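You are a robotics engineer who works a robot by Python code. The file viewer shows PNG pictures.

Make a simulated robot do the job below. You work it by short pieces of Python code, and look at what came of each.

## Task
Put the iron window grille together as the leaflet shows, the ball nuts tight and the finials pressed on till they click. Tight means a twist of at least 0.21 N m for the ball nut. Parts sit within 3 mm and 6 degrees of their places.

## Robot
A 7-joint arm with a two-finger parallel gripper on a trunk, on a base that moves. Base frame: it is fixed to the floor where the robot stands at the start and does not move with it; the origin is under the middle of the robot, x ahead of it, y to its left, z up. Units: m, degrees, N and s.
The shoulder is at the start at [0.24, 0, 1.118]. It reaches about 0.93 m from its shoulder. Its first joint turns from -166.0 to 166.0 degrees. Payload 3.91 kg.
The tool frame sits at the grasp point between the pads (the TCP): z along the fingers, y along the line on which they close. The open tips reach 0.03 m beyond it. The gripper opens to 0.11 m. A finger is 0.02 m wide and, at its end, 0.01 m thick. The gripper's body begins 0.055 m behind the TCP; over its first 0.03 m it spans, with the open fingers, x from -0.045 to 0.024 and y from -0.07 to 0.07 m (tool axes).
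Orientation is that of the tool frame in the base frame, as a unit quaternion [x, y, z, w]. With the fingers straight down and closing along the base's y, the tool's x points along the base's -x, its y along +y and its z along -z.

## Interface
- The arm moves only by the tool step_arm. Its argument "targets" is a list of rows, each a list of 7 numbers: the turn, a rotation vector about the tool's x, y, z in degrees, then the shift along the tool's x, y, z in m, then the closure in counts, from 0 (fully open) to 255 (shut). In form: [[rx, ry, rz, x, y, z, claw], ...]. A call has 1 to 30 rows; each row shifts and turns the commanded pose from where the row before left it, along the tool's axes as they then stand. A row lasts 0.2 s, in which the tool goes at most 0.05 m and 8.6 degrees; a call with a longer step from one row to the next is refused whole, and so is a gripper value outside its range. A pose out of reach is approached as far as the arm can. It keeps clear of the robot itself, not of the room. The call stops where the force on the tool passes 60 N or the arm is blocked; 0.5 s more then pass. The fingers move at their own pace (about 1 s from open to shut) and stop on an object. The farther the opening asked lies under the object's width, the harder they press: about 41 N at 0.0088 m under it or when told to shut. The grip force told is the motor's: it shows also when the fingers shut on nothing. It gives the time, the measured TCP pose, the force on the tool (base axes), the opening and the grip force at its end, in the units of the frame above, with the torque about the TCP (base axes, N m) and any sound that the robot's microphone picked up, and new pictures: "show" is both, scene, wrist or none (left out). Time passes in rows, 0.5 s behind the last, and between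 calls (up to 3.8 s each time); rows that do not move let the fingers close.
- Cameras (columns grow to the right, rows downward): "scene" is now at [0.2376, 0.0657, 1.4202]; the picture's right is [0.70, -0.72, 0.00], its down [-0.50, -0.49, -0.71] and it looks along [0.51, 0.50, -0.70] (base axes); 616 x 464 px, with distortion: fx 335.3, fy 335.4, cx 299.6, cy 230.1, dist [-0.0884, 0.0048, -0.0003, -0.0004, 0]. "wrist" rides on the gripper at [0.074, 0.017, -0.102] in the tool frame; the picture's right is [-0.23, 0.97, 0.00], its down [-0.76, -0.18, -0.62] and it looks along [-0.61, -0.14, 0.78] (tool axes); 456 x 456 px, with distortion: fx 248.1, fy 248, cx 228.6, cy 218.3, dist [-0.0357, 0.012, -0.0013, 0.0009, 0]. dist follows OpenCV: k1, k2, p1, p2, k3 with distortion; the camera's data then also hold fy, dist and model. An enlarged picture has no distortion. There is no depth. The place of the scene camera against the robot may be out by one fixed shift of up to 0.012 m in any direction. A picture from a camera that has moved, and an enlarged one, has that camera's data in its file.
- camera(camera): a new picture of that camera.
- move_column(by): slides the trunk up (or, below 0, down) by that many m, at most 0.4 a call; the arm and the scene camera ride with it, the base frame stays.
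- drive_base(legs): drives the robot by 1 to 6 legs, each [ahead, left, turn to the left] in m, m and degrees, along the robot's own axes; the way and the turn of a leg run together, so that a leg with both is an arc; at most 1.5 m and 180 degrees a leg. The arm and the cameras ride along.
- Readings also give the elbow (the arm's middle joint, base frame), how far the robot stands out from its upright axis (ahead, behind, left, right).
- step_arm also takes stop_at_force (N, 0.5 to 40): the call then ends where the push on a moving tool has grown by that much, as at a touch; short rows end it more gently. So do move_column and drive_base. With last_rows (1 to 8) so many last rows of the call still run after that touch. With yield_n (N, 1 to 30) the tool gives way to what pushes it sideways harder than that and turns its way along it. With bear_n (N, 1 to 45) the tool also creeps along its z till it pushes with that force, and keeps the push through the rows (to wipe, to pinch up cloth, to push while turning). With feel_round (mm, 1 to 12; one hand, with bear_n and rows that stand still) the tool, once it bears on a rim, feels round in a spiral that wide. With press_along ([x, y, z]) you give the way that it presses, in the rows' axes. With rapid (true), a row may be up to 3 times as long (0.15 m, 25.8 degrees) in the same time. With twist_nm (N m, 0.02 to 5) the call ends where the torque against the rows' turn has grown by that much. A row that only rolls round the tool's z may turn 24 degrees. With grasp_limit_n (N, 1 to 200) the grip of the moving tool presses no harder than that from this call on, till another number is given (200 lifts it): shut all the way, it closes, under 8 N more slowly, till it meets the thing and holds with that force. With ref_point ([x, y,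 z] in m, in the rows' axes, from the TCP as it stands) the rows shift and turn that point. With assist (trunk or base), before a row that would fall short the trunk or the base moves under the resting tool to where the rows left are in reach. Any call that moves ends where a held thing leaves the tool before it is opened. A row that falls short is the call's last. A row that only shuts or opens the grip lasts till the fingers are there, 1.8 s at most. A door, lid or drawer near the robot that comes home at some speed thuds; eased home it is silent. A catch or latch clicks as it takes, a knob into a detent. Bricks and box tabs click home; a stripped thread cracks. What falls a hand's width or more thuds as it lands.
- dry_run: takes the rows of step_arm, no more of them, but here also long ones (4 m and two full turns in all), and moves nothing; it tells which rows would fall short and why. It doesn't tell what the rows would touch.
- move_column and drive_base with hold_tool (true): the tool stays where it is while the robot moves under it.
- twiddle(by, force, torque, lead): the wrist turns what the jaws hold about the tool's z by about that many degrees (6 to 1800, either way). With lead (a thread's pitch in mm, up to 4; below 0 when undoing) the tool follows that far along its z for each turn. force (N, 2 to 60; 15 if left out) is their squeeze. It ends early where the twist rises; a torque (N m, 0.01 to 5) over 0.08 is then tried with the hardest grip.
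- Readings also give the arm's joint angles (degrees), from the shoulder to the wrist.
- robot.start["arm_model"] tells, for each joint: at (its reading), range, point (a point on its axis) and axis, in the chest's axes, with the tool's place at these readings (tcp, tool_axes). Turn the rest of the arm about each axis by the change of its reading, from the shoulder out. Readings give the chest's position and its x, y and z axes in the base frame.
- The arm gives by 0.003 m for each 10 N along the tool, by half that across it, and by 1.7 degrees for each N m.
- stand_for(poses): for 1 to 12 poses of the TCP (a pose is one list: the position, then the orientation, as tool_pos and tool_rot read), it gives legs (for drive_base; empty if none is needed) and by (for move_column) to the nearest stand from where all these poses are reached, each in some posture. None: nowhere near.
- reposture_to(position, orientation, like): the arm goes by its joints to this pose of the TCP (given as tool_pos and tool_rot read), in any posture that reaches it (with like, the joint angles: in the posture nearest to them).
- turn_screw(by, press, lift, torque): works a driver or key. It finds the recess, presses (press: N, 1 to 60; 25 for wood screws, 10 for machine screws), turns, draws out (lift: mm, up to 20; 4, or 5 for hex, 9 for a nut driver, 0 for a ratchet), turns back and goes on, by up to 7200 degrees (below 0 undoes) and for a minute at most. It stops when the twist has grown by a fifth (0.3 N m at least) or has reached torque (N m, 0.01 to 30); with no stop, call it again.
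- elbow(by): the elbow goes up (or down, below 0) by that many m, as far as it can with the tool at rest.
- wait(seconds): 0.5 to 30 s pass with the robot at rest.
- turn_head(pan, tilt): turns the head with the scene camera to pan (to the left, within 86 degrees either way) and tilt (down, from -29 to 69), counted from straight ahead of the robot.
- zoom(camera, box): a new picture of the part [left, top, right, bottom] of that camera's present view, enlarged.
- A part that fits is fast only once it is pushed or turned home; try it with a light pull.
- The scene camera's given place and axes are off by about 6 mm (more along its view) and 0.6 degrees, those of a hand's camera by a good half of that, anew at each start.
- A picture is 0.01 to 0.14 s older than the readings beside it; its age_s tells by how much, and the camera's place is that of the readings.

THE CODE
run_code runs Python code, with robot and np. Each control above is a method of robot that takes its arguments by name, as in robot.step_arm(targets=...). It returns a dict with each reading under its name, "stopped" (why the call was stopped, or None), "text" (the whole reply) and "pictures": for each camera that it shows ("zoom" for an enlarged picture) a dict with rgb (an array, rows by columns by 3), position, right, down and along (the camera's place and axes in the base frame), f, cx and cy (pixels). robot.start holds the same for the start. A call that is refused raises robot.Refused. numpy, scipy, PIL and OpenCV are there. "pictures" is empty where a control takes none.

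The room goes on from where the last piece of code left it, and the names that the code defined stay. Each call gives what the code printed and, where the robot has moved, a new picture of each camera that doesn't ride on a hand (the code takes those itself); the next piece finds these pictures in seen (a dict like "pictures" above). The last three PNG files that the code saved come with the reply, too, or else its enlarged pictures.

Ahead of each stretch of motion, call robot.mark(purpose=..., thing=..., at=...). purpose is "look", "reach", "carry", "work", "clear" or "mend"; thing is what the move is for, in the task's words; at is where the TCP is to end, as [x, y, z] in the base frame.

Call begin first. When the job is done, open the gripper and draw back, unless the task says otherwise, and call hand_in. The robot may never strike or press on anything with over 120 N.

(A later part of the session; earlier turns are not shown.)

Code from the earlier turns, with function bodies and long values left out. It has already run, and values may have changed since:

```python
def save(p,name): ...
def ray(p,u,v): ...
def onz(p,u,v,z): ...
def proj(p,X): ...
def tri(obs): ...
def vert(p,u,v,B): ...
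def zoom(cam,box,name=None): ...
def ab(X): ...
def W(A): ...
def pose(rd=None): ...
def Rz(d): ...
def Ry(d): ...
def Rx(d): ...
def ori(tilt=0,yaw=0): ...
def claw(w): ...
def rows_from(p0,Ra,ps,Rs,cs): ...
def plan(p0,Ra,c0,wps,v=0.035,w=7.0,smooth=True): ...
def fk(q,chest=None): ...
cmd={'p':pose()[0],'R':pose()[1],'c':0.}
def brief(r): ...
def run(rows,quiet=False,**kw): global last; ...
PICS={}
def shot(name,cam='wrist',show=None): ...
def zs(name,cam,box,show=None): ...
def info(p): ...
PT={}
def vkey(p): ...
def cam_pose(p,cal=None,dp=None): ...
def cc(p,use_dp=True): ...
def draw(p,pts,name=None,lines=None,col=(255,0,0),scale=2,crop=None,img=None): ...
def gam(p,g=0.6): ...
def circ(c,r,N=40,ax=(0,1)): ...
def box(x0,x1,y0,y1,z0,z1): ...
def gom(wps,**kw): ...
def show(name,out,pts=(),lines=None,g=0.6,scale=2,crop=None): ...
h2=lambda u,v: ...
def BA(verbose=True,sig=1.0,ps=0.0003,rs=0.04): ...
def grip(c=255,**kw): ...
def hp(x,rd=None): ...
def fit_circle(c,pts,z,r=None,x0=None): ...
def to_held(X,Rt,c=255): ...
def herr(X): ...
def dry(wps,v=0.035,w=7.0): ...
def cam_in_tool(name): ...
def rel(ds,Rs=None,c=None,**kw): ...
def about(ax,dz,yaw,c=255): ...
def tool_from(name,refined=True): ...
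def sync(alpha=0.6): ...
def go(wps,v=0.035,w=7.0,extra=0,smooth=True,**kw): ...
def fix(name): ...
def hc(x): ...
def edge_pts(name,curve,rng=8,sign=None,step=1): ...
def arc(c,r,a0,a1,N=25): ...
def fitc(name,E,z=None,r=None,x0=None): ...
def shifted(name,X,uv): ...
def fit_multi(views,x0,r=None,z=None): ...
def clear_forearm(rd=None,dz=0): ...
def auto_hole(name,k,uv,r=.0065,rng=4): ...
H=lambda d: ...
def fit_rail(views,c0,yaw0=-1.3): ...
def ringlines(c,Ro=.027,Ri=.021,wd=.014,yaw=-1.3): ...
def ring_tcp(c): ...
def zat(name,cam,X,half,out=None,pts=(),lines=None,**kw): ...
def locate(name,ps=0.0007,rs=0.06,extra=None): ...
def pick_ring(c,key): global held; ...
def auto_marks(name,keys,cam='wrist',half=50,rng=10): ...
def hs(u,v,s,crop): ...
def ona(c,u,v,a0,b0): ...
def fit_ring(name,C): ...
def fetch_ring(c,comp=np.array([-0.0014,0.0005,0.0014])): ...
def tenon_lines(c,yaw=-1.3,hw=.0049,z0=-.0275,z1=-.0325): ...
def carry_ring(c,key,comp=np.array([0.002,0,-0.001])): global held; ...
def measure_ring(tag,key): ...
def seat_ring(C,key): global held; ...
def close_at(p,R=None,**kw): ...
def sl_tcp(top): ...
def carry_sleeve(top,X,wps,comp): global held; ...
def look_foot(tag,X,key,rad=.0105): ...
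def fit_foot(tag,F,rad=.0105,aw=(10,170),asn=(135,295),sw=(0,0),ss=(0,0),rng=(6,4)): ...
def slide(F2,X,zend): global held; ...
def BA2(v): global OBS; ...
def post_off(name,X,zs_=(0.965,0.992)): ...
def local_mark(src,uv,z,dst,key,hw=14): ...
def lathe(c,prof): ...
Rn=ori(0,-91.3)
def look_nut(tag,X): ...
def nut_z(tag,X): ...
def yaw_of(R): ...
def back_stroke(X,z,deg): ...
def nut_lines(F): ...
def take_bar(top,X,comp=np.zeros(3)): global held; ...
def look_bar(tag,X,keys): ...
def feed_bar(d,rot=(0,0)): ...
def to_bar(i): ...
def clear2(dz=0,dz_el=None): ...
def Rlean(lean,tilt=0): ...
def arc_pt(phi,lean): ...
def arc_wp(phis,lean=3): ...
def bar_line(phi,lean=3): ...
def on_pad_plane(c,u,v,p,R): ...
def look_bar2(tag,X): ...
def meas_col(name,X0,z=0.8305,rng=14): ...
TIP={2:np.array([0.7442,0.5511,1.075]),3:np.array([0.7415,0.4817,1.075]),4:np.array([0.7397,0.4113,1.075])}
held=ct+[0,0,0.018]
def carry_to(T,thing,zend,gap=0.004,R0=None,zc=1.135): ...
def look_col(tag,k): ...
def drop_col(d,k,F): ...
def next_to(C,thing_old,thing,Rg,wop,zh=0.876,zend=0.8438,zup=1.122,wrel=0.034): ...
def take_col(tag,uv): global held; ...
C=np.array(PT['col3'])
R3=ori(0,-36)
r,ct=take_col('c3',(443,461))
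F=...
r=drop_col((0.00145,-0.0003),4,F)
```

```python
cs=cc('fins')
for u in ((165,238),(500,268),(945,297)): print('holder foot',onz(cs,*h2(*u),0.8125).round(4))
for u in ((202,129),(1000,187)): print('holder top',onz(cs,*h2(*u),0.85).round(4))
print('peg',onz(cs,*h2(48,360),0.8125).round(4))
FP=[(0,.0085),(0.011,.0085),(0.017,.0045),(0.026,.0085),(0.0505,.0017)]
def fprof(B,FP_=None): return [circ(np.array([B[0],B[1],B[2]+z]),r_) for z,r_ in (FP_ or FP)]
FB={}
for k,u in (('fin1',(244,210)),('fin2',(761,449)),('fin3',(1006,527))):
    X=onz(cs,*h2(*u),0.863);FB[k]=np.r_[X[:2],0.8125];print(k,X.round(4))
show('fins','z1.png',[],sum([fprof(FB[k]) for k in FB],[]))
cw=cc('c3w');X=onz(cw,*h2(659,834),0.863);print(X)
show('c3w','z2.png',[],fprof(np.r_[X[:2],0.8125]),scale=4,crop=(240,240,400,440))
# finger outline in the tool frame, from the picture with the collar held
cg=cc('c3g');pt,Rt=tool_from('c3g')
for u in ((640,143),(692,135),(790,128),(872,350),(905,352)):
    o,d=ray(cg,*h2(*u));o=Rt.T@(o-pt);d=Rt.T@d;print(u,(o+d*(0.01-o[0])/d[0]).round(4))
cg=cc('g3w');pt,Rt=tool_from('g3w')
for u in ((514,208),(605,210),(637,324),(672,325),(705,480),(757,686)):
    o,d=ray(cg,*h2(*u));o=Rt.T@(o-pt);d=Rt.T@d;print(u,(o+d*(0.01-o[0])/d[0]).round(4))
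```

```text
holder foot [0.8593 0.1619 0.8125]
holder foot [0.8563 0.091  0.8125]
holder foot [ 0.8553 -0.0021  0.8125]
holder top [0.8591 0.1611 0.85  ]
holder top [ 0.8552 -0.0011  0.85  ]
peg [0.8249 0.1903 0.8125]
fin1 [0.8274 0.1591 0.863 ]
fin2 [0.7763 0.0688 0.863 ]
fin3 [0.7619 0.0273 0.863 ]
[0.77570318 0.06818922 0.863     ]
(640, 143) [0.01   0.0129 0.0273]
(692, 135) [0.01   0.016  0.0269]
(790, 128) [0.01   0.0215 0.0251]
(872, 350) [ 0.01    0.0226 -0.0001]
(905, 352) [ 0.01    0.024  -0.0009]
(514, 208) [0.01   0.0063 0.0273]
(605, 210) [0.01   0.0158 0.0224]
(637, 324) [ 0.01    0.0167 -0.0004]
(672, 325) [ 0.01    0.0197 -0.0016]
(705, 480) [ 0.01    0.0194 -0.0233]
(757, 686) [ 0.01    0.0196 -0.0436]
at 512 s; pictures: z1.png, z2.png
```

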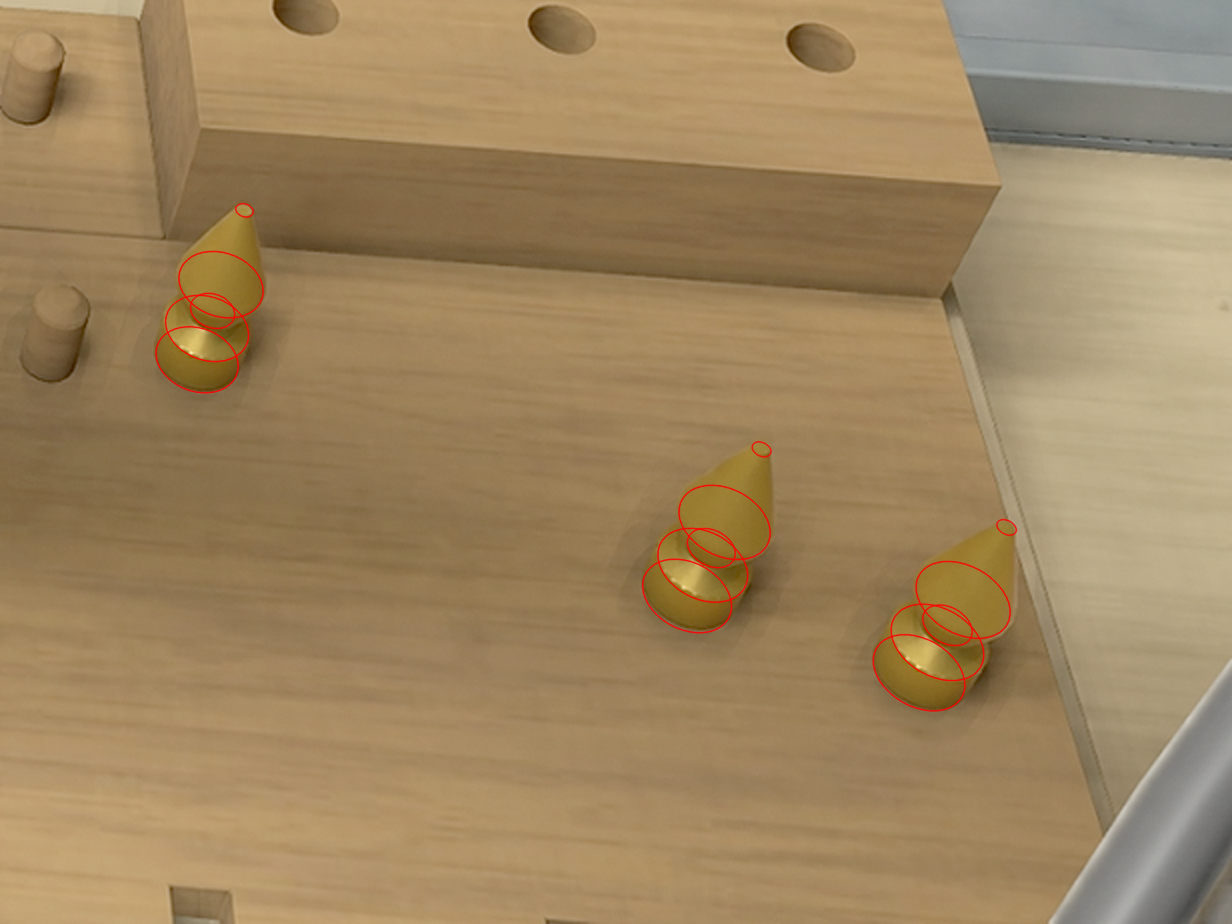

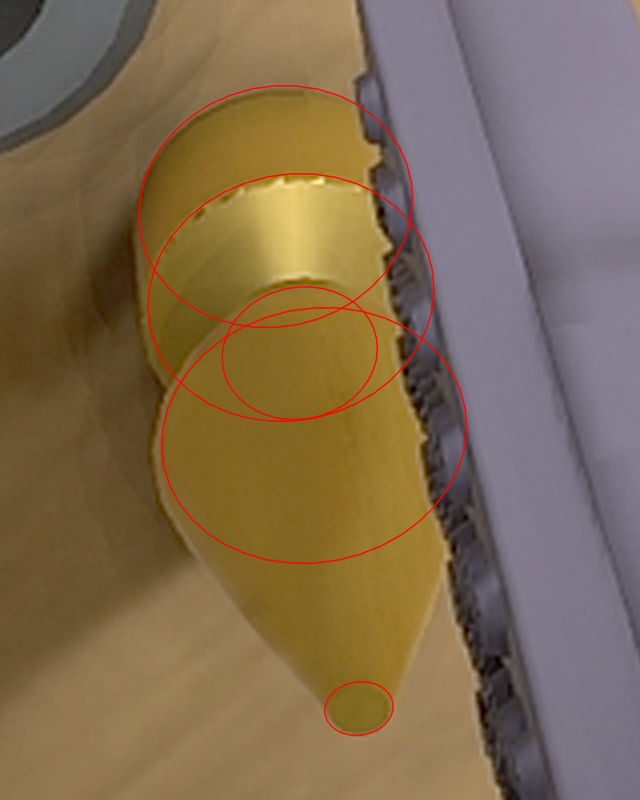

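```python
C=FB['fin1']
r=next_to(C,'collar','finial',Rn,0.030,zh=0.900)
FP=[(0,.0085),(0.0115,.009),(0.026,.009),(0.0505,.0017)]
zat('f1w','wrist',C+[0,0,.025],60,'z1.png',[C+[0,0,.0505]],fprof(C)+[[[0.8591,0.1611,0.85],[0.8575,0.10,0.85]]])
print(tool_from('f1w')[0],pose()[0],cmd['p'])
zat('bars4','scene',[0.742,0.48,1.04],60,'z2.png',[TIP[k] for k in (2,3,4)])
zs('lf','scene',[228,165,324,205]);save(PICS['lf'],'z3.png')
```

```text
t 513.2 p [0.7402 0.4125 1.0361] cmd-p mm [ 1.9 -0.7 -0.5] deg [ 0.    0.   -0.13] F [-0.2 -0.3 -0.9] M [-0.03 -0.01  0.03] open 0.0337 grip 0.1 stop None
   q [48.8, 103.5, -87.1, 116.6, -76.7, 86.6, -21.1] elbow [0.572 0.091 1.256] chest z 1.1686
    ['mean force: [-0.15, 0.07, 0.57]', "joints allow a turn about the tool's z of: [200.0, -150.0]"]
t 515.2 p [0.7427 0.4119 1.1211] cmd-p mm [-0.6 -0.2  0.9] deg [ 0.12  0.23 -0.13] F [-0.7  0.5  0.6] M [0.03 0.01 0.03] open 0.0296 grip 0.0 stop None
   q [49.2, 109.6, -77.5, 111.5, -67.4, 93.7, -23.6] elbow [0.561 0.101 1.289] chest z 1.1629
    ["joints allow a turn about the tool's z of: [200.0, -150.0]"]
t 518.3 p [0.8267 0.1591 0.8997] cmd-p mm [ 0.7 -0.   0.3] deg [ 0.12  0.23 -0.13] F [-0.   0.9  0.2] M [-0.    0.02  0.01] open 0.0296 grip 0.1 stop None
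   q [65.9, 88.6, -96.9, 94.1, -92.0, 83.1, -60.3] elbow [0.495 0.019 1.15 ] chest z 1.1629
    ["joints allow a turn about the tool's z of: [230.0, -110.0]"]
[0.82647132 0.15939857 0.90016256] [0.82673187 0.15911336 0.8997    ] [0.82739428 0.15906839 0.9       ]
at 518 s; pictures: scene, z1.png, z2.png, z3.png
```

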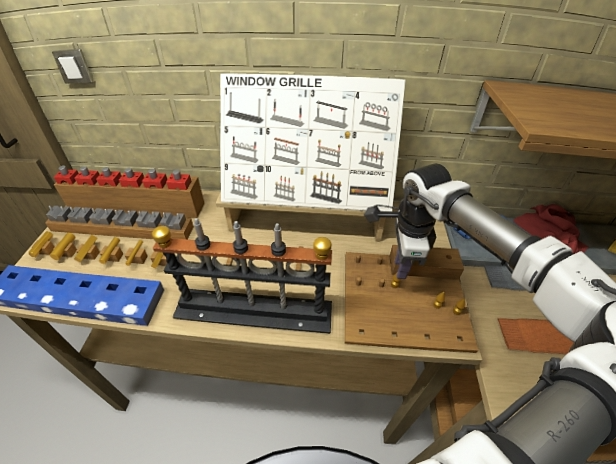

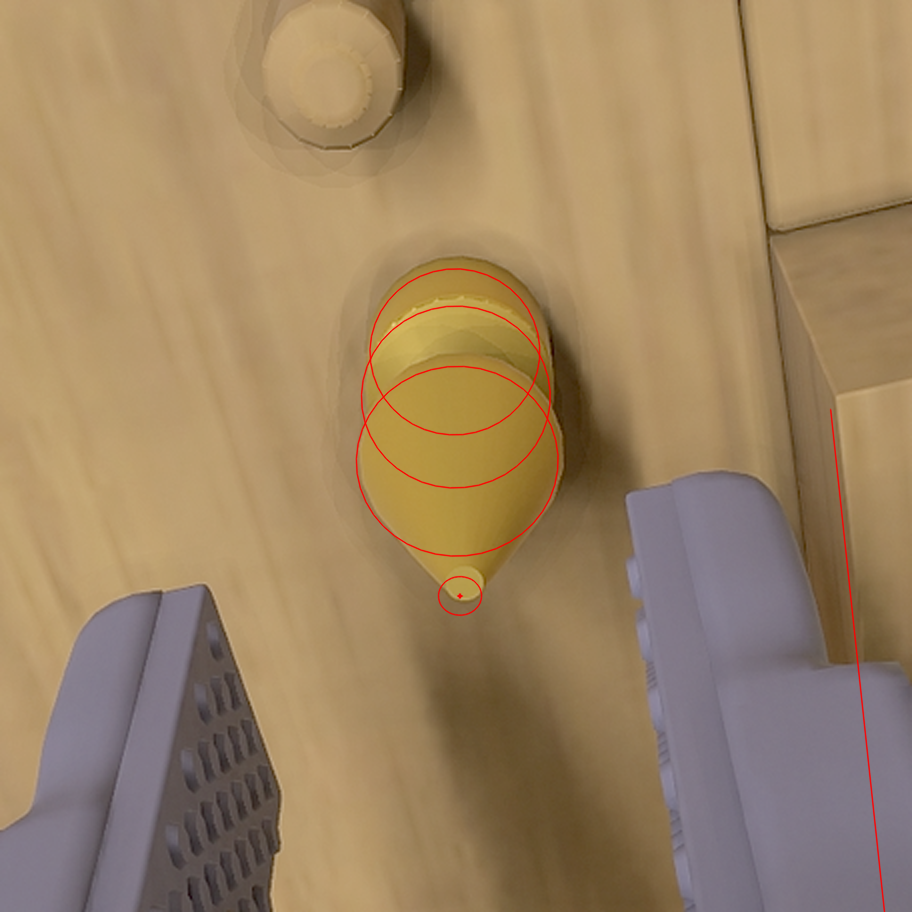

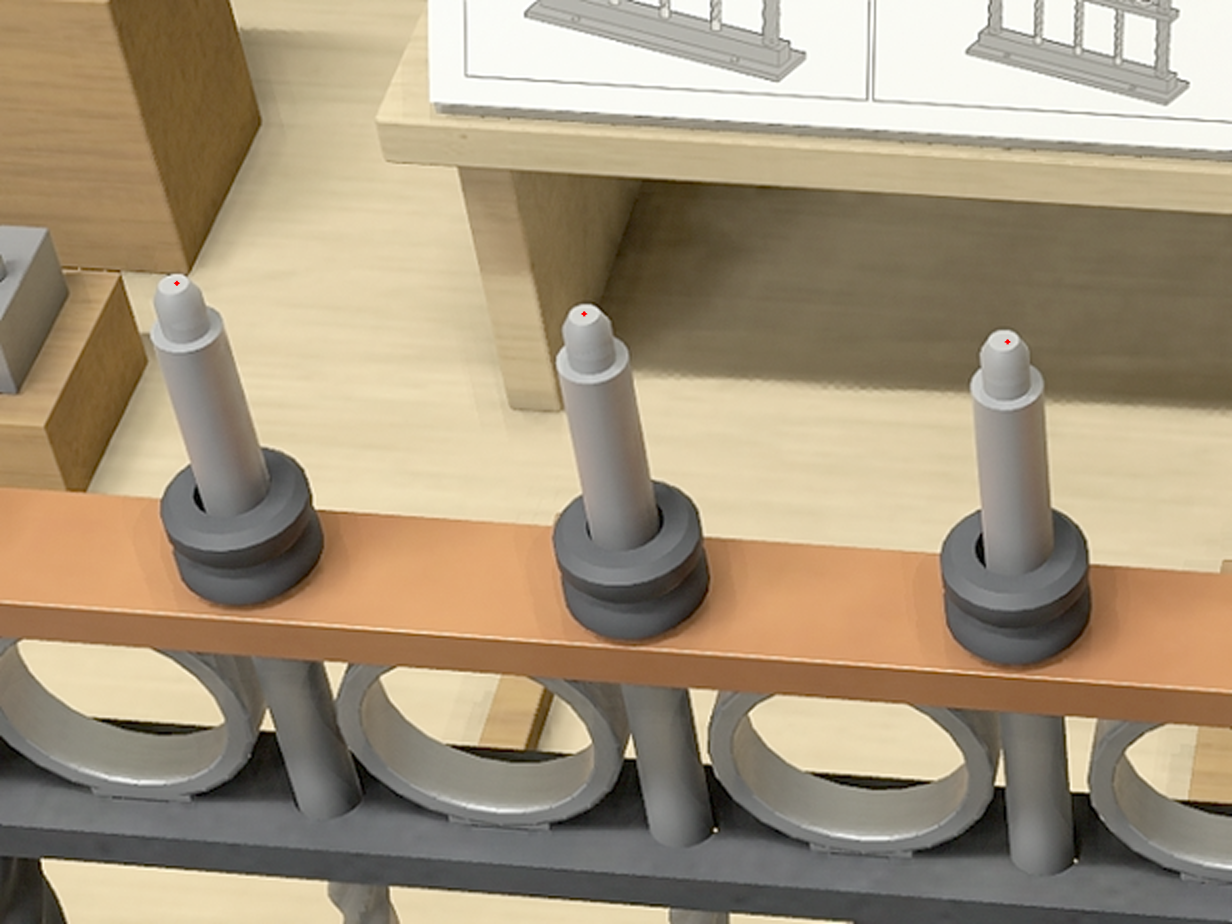

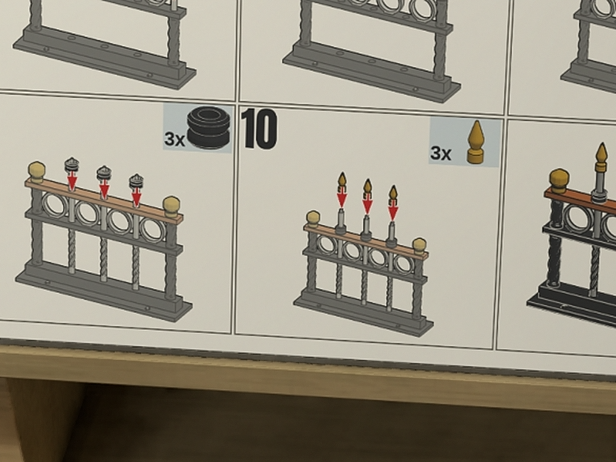

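```python
def take_fin(tag,uv,wop=0.026):
    X=onz(cc(tag+'w'),*h2(*uv),0.863);pt,Rt=tool_from(tag+'w');d=X-pt;zt=0.5*(pt[2]+pose()[0][2]);R=cmd['R']
    print('tip',X.round(4),'corr',(d*1000).round(1))
    g=cmd['p']+np.r_[d[:2]*0.8,0.8440-zt]
    r=go([(g+[0,0,0.04],R,claw(wop)),(g+[0,0,0.02],R,claw(wop)),(g,R,claw(wop))],v=0.014);r=grip(255)
    shot('_');pt,Rt=tool_from('_');B=np.r_[(pt+Rt@np.array([0,-0.0005,0.03]))[:2],0.8125]
    zat(tag+'g','wrist',B+[0,0,0.028],66,'z1.png',[B+[0,0,.0505]],fprof(B));print('B0',B,'pic z',pt[2],'read z',pose()[0][2])
    return r,B
r,B=take_fin('f1',(465,583))
```

```text
tip [0.8281 0.16   0.863 ] corr [  1.6   0.6 -37.2]
t 519.4 p [0.8276 0.1594 0.8452] cmd-p mm [ 1.1  0.2 -1.1] deg [ 0.12  0.23 -0.13] F [ 0.3 -0.1  0.5] M [-0.01  0.   -0.01] open 0.0255 grip 0.0 stop None
   q [64.8, 84.6, -101.2, 91.9, -95.9, 78.8, -60.6] elbow [0.501 0.023 1.123] chest z 1.163
    ["joints allow a turn about the tool's z of: [250.0, -110.0]"]
t 520.2 p [0.8269 0.1601 0.8439] cmd-p mm [ 1.8 -0.5  0.2] deg [ 0.12  0.23 -0.13] F [ 0.1 -0.3 -0.3] M [-0.01 -0.01  0.  ] open 0.0171 grip 40.6 stop None
   q [64.8, 84.6, -101.2, 91.9, -96.0, 78.8, -60.6] elbow [0.501 0.023 1.123] chest z 1.1629
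    ['mean force: [-0.01, 0.33, -0.03]', "joints allow a turn about the tool's z of: [250.0, -110.0]"]
B0 [0.82753819 0.16107357 0.8125    ] pic z 0.8438507561061976 read z 0.8439
at 520 s; pictures: scene, z1.png
```

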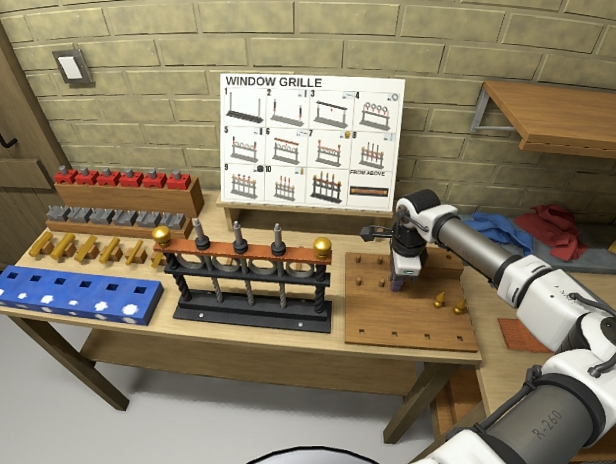

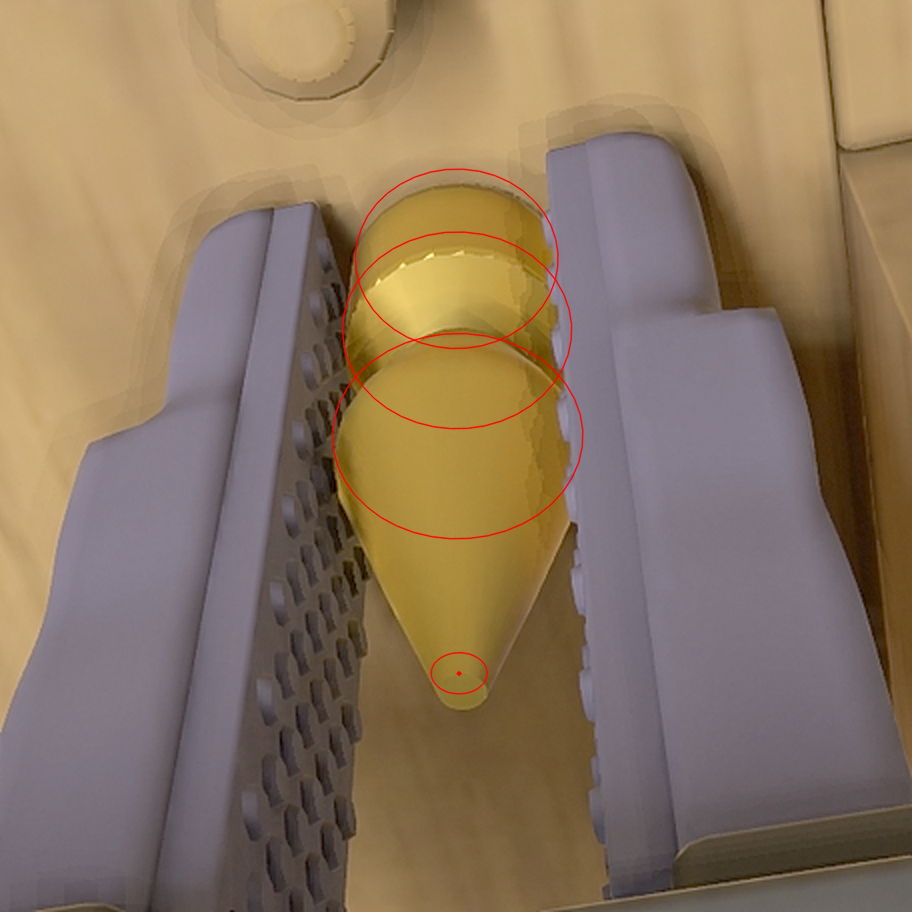

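```python
def set_held_fin(tag,uv):
    global held
    X=onz(cc(tag+'g'),*h2(*uv),0.863);pt,Rt=tool_from(tag+'g');Bf=np.r_[X[:2],0.8125];held=Rt.T@(Bf-pt);print('held',held.round(5))
    show(tag+'g','z3.png',[X],fprof(Bf))
def look_fin(tag,k):
    T=TIP[k];zat(tag+'w','wrist',hp(held),45);pt,Rt=tool_from(tag+'w');F=pt+Rt@held
    Bd=np.array(PT['BD%d'%k]);u_=(T-Bd)/(T[2]-Bd[2])
    show(tag+'w','z1.png',[T,F],[circ(F,.0085),circ(F+[0,0,.011],.009),circ(T-u_*.0105,.006),circ(T-u_*.035,.006)])
    zat(tag+'s','scene',T,52);u=proj(cc(tag+'s'),T).astype(int);crop=(u[0]-100,u[1]-100,u[0]+100,u[1]+100)
    fo=[[pt+Rt@np.array([x,-0.0095,z]) for x,z in ((-.01,0),(-.01,.0275),(.01,.0275),(.01,0))]]
    show(tag+'s','z2.png',[T,F],[circ(F,.0085),circ(F+[0,0,.011],.009),circ(F+[0,0,.026],.009),circ(T-u_*.0105,.006),circ(T-u_*.035,.006)],scale=4,crop=crop)
    print('F',F.round(4),'T',T,'pic-read',((pt-pose()[0])*1000).round(1),'F by reading',hp(held).round(4),crop);return F
set_held_fin('f1',(463,692))
TIP[2]=np.array([0.7441,0.5515,1.075]);TIP[3]=np.array([0.7417,0.4815,1.075]);TIP[4]=np.array([0.7399,0.4117,1.075])
r=carry_to(TIP[2],'finial',1.096,gap=0.005,zc=1.137);F=look_fin('n1',2)
```

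```text
held [-0.00162 -0.00063  0.03135]
t 525.1 p [0.7435 0.5542 1.1112] cmd-p mm [ 1.2 -1.1  0.1] deg [0.09 0.07 0.03] F [ 0.3  0.1 -1.4] M [-0.03 -0.    0.  ] open 0.0171 grip 41.5 stop None
   q [26.8, 108.8, -81.8, 102.4, -69.9, 93.6, -11.2] elbow [0.636 0.213 1.285] chest z 1.1627
    ["joints allow a turn about the tool's z of: [190.0, -160.0]"]
F [0.7436 0.553  1.0789] T [0.7441 0.5515 1.075 ] pic-read [ 0.7  0.5 -1. ] F by reading [0.7429 0.5525 1.0799] (np.int64(212), np.int64(131), np.int64(412), np.int64(331))
at 525 s; pictures: scene, z3.png, z1.png, z2.png
```

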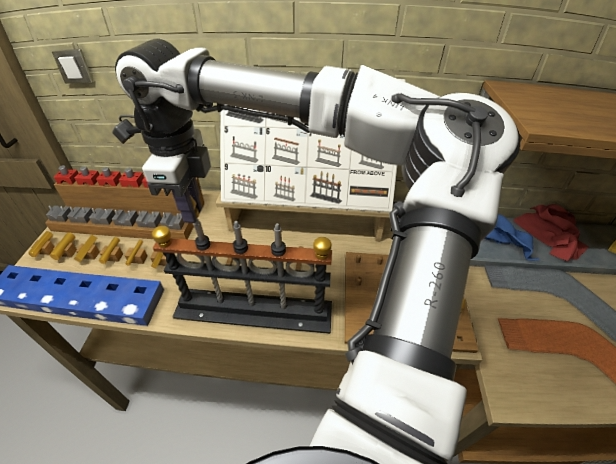

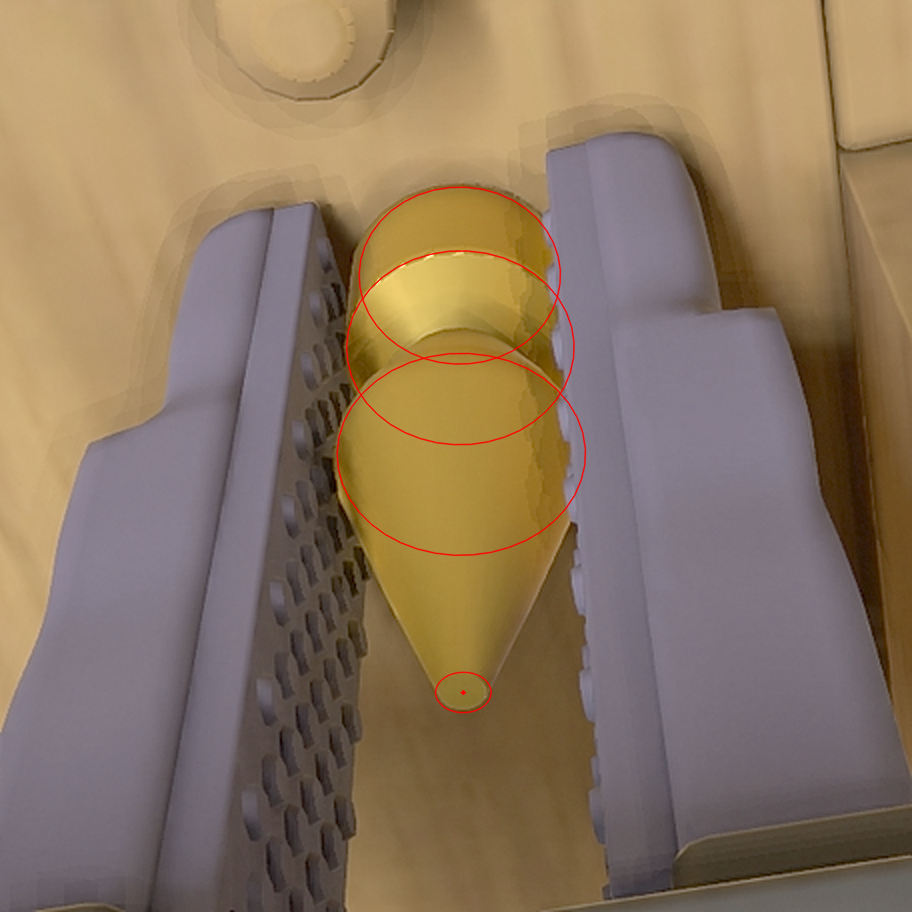

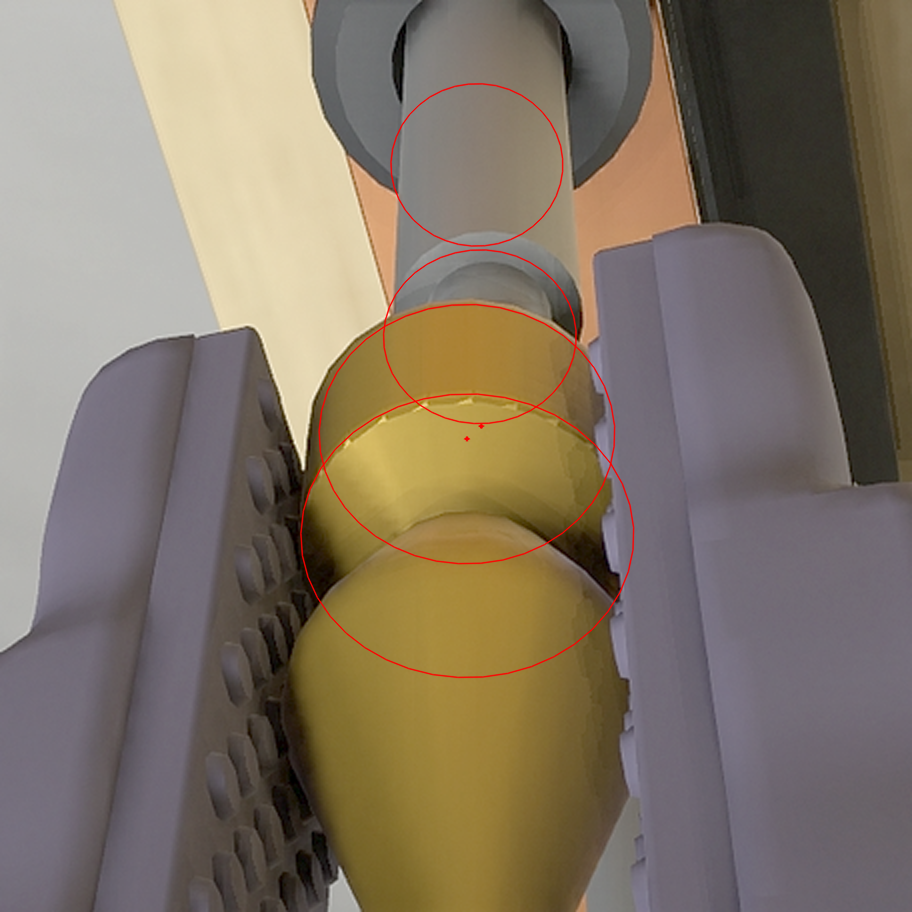

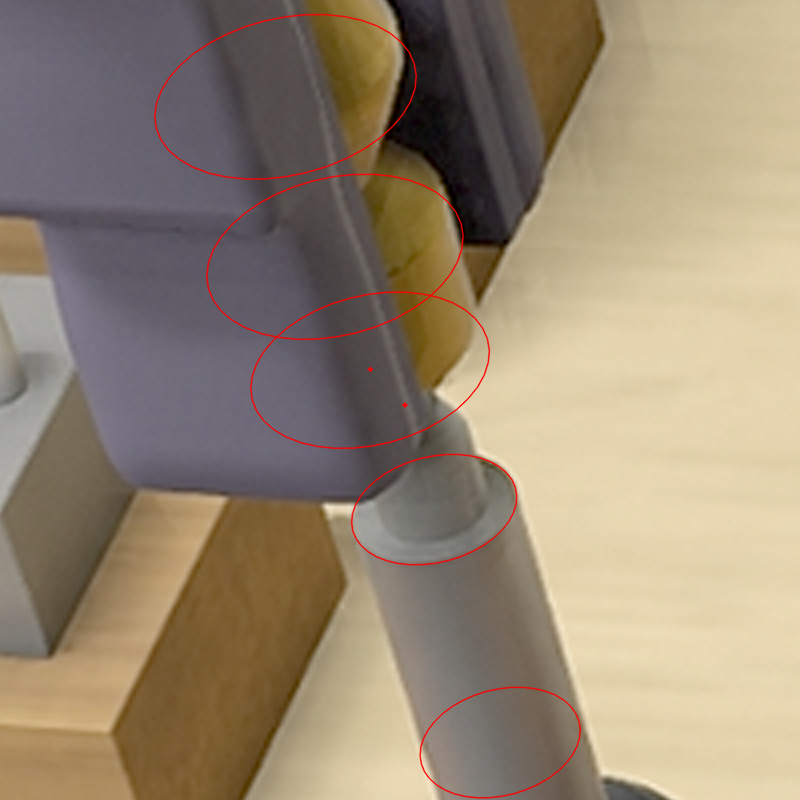

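```python
d=np.array([0.0010,-0.00145,0])
r=rel([d+[0,0,-0.004],d+[0,0,-0.021]],v=0.0022,stop_at_force=6);print('finial bottom',hp(held).round(4))
def see_fin(tag,k):
    T=TIP[k];zat(tag+'s','scene',T,52);u=proj(cc(tag+'s'),T).astype(int);crop=(u[0]-100,u[1]-100,u[0]+100,u[1]+100)
    Bd=np.array(PT['BD%d'%k]);u_=(T-Bd)/(T[2]-Bd[2]);Sh=T-u_*.0105
    show(tag+'s','z2.png',[T],[circ(Sh,.0085),circ(Sh+[0,0,.011],.009),circ(Sh+[0,0,.026],.009)],scale=4,crop=crop)
    zat(tag+'w','wrist',hp(held)+[0,0,0.012],75,'z1.png',[hp(held)+[0,0,.0505]])
see_fin('n1b',2)
```

```text
t 527.7 p [0.7439 0.5524 1.094 ] cmd-p mm [ 1.9 -0.7 -0. ] deg [0.03 0.16 0.03] F [-0.4  1.1  1. ] M [ 0.04 -0.04 -0.02] open 0.017 grip 40.9 stop stopped in row 10: the force on the tool changed by as much as was asked; the commanded pose now lies on the row's line, as far along as the tool got
   q [27.3, 107.6, -83.2, 103.8, -71.3, 92.1, -10.9] elbow [0.64  0.207 1.274] chest z 1.1626
    ["joints allow a turn about the tool's z of: [190.0, -160.0]", 'heard: snap', "stopped in row 10: the force on the tool changed by as much as was asked; the commanded pose now lies on the row's line, as far along as the tool got"]
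finial bottom [0.7433 0.5507 1.0627]
at 528 s; pictures: scene, z2.png, z1.png
```

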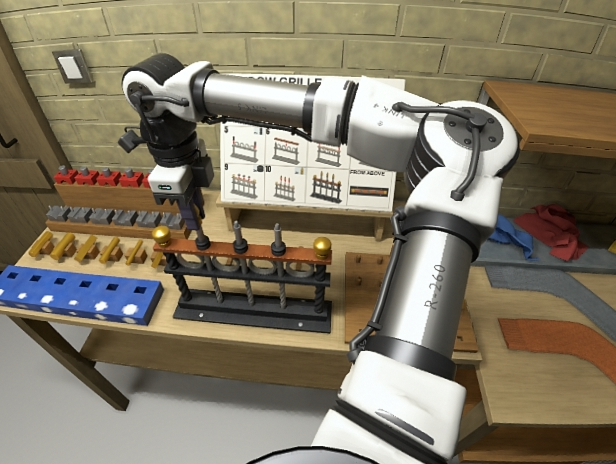

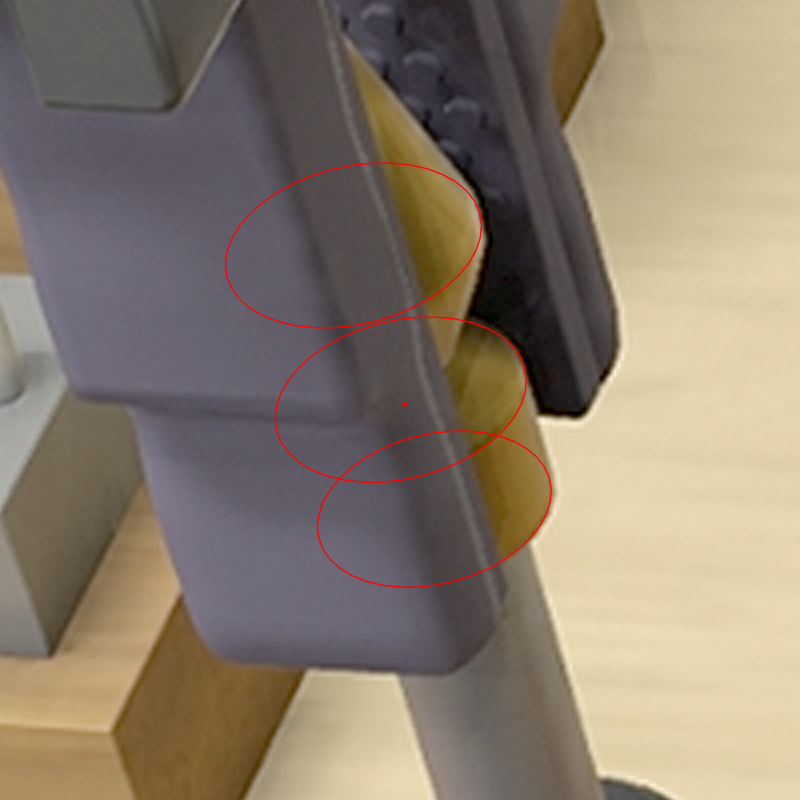

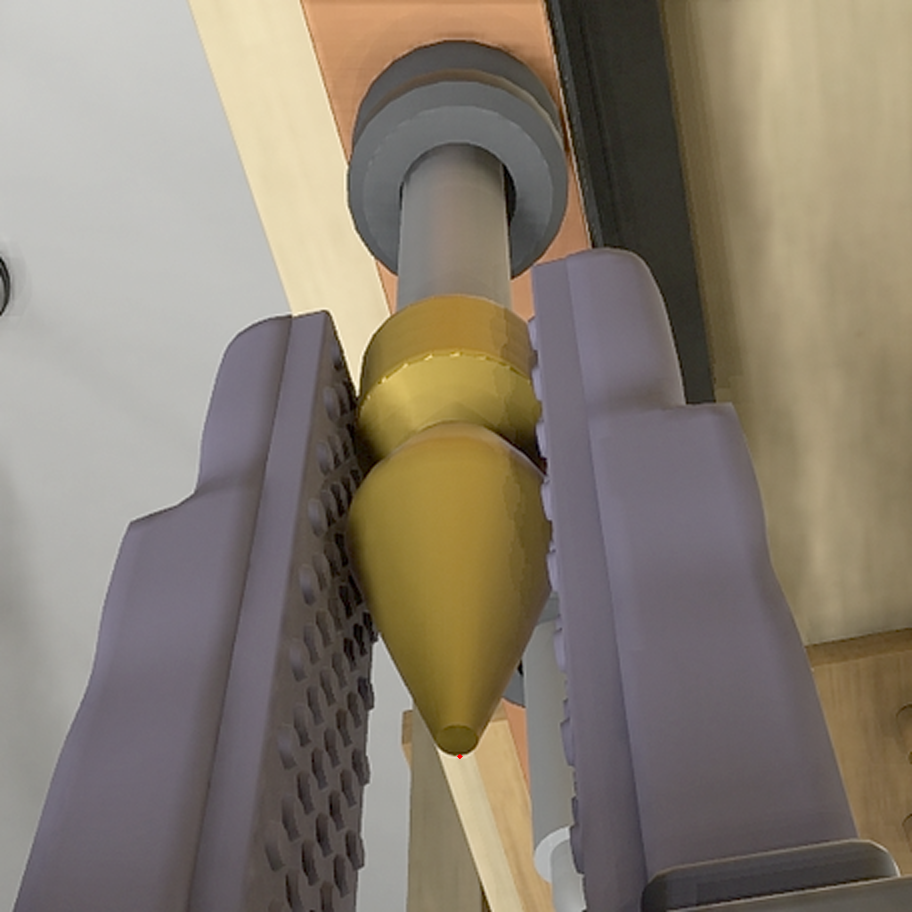

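```python
robot.mark(purpose='work',thing='finial',at=W(cmd['p']).tolist())
z0=cmd['p'][2];zr0=pose()[0][2]
r=rel([[0,0,-0.007]],v=0.0012,stop_at_force=16);print('finial bottom',hp(held).round(4))
zat('pr1','scene',[0.744,0.55,0.95],110)
r=rel([[0,0,z0+0.004-cmd['p'][2]]],v=0.002,stop_at_force=None,extra=3) if False else go([(np.r_[cmd['p'][:2],z0+0.004],Rn,255)],v=0.002,extra=3)
print('finial bottom',hp(held).round(4))
zat('pl1','scene',[0.744,0.55,0.95],110,'z1.png');show('pr1','z3.png')
see_fin2=zat('pl1w','wrist',hp(held)+[0,0,0.012],75,'z2.png',[hp(held)+[0,0,.0505]])
```

```text
t 529.2 p [0.7451 0.5515 1.0941] cmd-p mm [ 0.7  0.1 -7.1] deg [0.03 0.16 0.03] F [-0.1 -0.3 12.1] M [-0.04  0.05  0.01] open 0.0171 grip 41.1 stop None
   q [27.0, 107.5, -83.3, 103.4, -71.4, 92.2, -11.0] elbow [0.635 0.211 1.276] chest z 1.1611
    ["joints allow a turn about the tool's z of: [190.0, -160.0]"]
finial bottom [0.7445 0.5499 1.0628]
t 531.1 p [0.7451 0.5531 1.0982] cmd-p mm [ 0.7 -1.5 -0.2] deg [0.09 0.07 0.03] F [-0.3  0.2 -2.6] M [0.02 0.   0.01] open 0.017 grip 40.8 stop None
   q [27.1, 107.9, -83.0, 103.2, -71.0, 92.5, -11.1] elbow [0.636 0.211 1.278] chest z 1.1622
    ['mean force: [-0.34, -0.13, -2.5]', "joints allow a turn about the tool's z of: [190.0, -160.0]"]
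finial bottom [0.7445 0.5515 1.0669]
at 531 s; pictures: scene, z1.png, z3.png, z2.png
```

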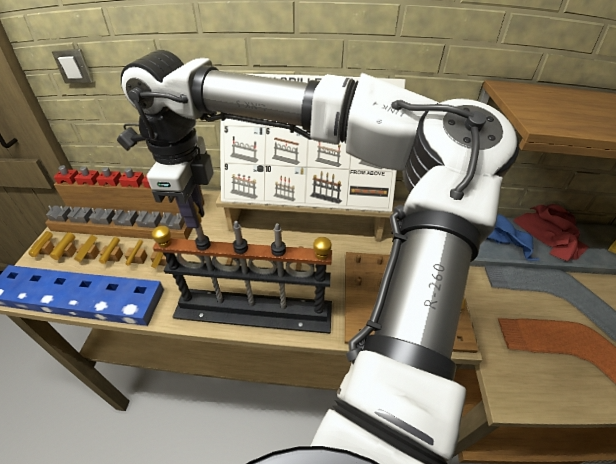

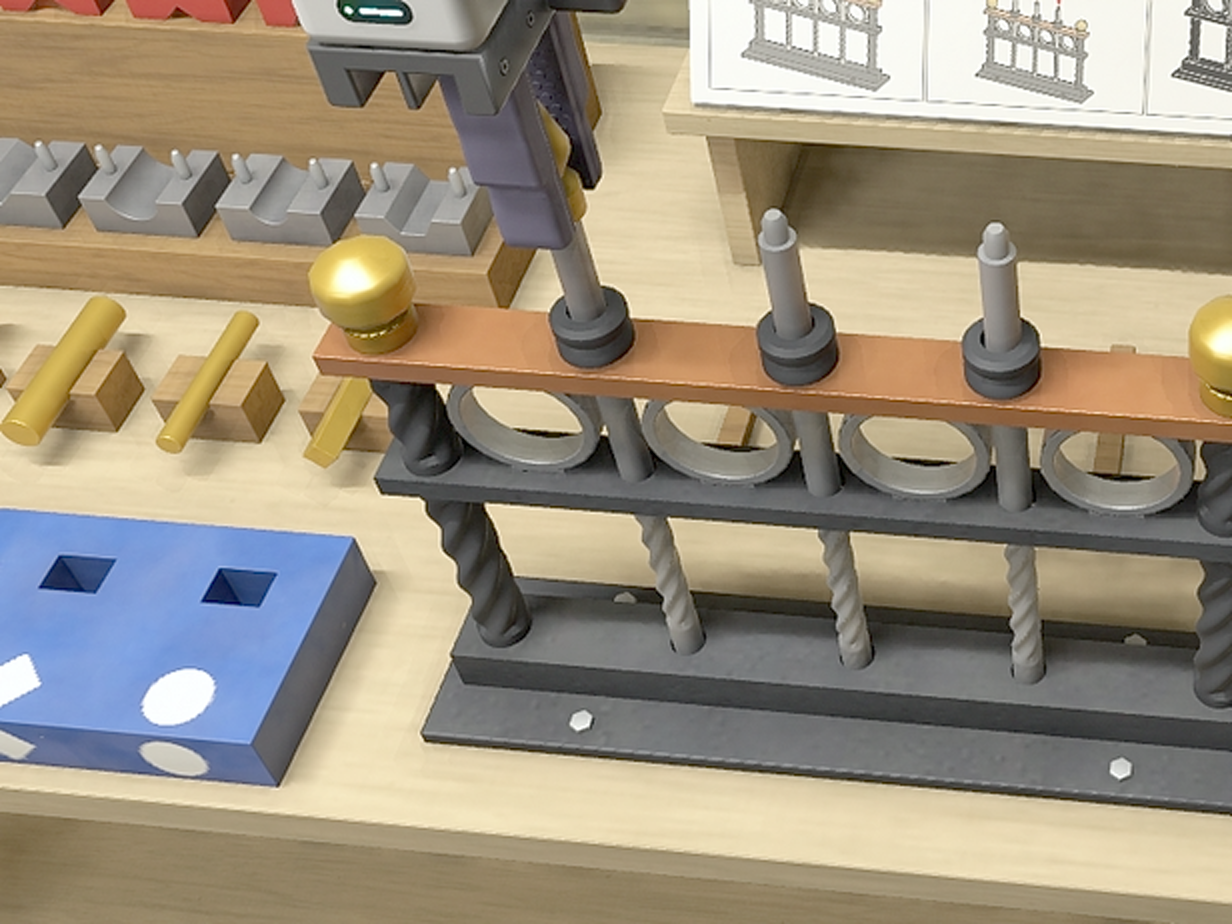

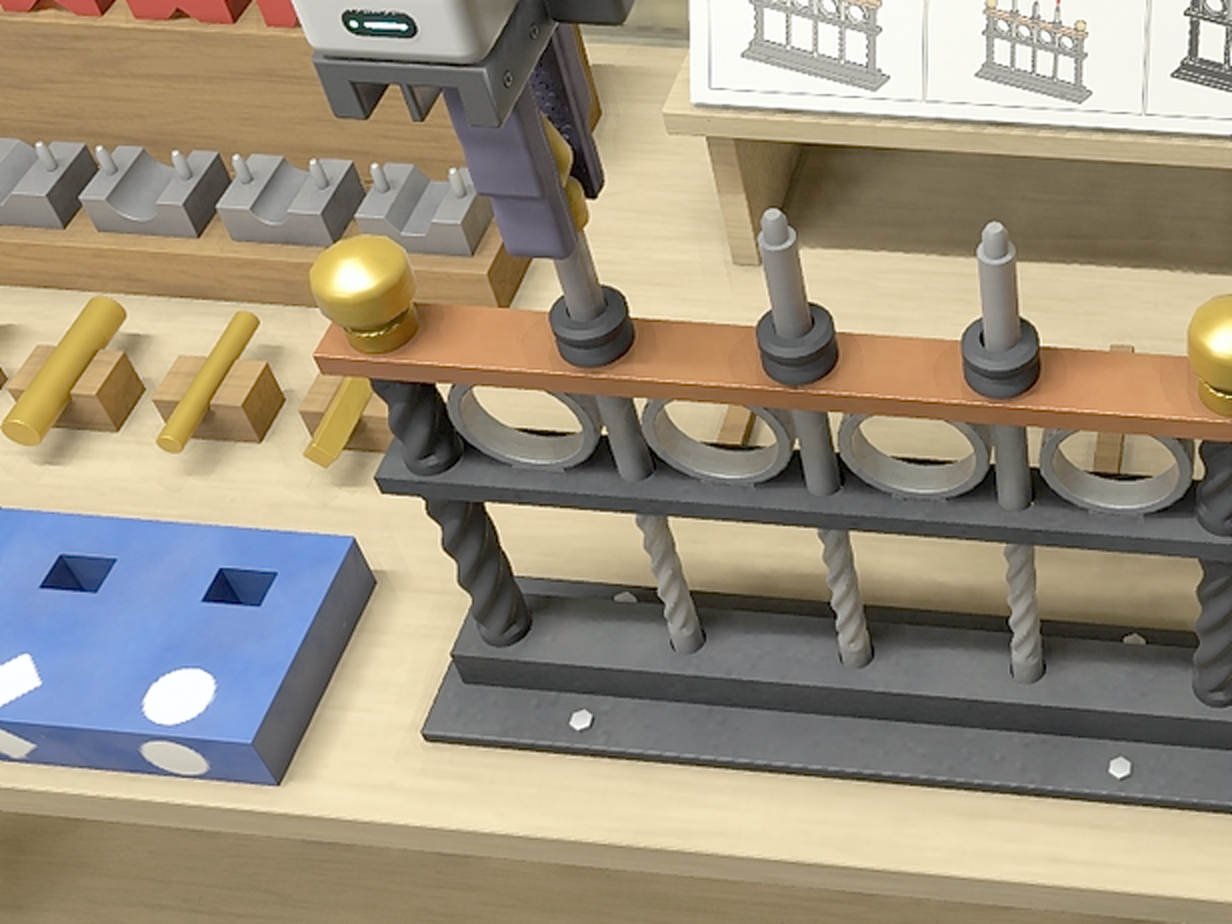

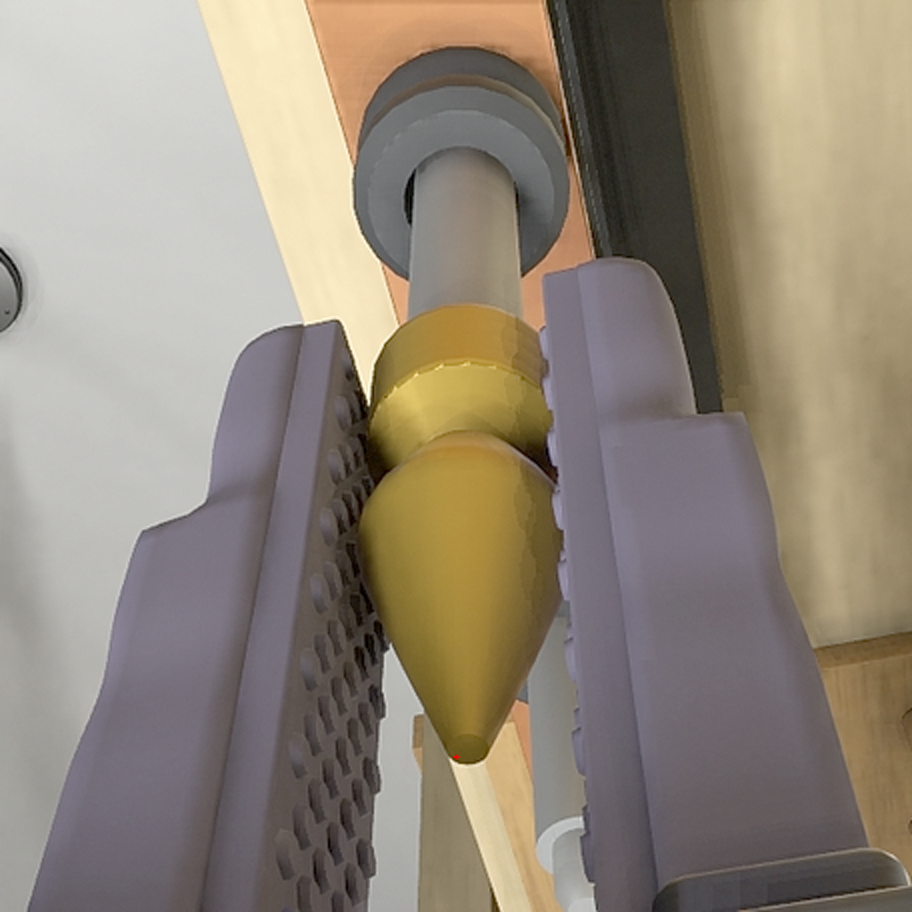

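```python
r=go([(np.r_[cmd['p'][:2],z0-0.001],Rn,255)],v=0.002,extra=1)
C=FB['fin2']
r=next_to(C,'finial','finial',Rn,0.030,zh=0.900,zup=1.155,wrel=0.028)
zat('f2w','wrist',C+[0,0,.025],60,'z1.png',[C+[0,0,.0505]],fprof(C))
print(tool_from('f2w')[0],pose()[0],cmd['p'])
zat('bars5','scene',[0.742,0.48,1.06],60,'z2.png',[TIP[k] for k in (3,4)])
```

```text
t 532.0 p [0.7437 0.5528 1.0937] cmd-p mm [ 2.  -1.2 -0.7] deg [0.   0.   0.03] F [-0.4 -0.2  1.8] M [-0.05  0.02  0.  ] open 0.017 grip 40.8 stop None
   q [27.1, 107.6, -83.3, 103.5, -71.3, 92.2, -10.9] elbow [0.638 0.206 1.275] chest z 1.1623
    ["joints allow a turn about the tool's z of: [190.0, -160.0]"]
t 532.8 p [0.7445 0.5527 1.0931] cmd-p mm [ 1.2 -1.  -0.1] deg [0.09 0.07 0.03] F [ 0.2 -0.1  0.2] M [-0.03 -0.02  0.  ] open 0.0282 grip 0.0 stop None
   q [27.1, 107.6, -83.3, 103.6, -71.4, 92.1, -10.8] elbow [0.638 0.206 1.275] chest z 1.1622
    ['mean force: [0.15, -0.16, 0.87]', "joints allow a turn about the tool's z of: [190.0, -160.0]"]
t 534.1 p [0.744  0.5517 1.156 ] cmd-p mm [ 1.8 -0.  -1. ] deg [-0.07  0.09  0.03] F [-0.5  0.2  0.2] M [-0.03  0.03  0.01] open 0.0301 grip 0.1 stop None
   q [26.8, 111.8, -78.4, 99.2, -66.5, 97.1, -12.6] elbow [0.624 0.217 1.302] chest z 1.1622
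    ["joints allow a turn about the tool's z of: [190.0, -160.0]"]
t 538.1 p [0.7753 0.0693 0.9009] cmd-p mm [ 1.  -0.6 -0.9] deg [-0.07  0.09  0.03] F [ 0.3 -0.3 -0.4] M [-0.02  0.01  0.01] open 0.0301 grip 0.1 stop None
   q [78.3, 86.6, -95.1, 96.4, -94.0, 85.2, -70.3] elbow [ 0.42  -0.012  1.14 ] chest z 1.1614
    ["joints allow a turn about the tool's z of: [240.0, -100.0]"]
[0.77498026 0.07088675 0.9011239 ] [0.77526605 0.0693225  0.9009    ] [0.7763069  0.06876486 0.9       ]
at 538 s; pictures: scene, z1.png, z2.png
```

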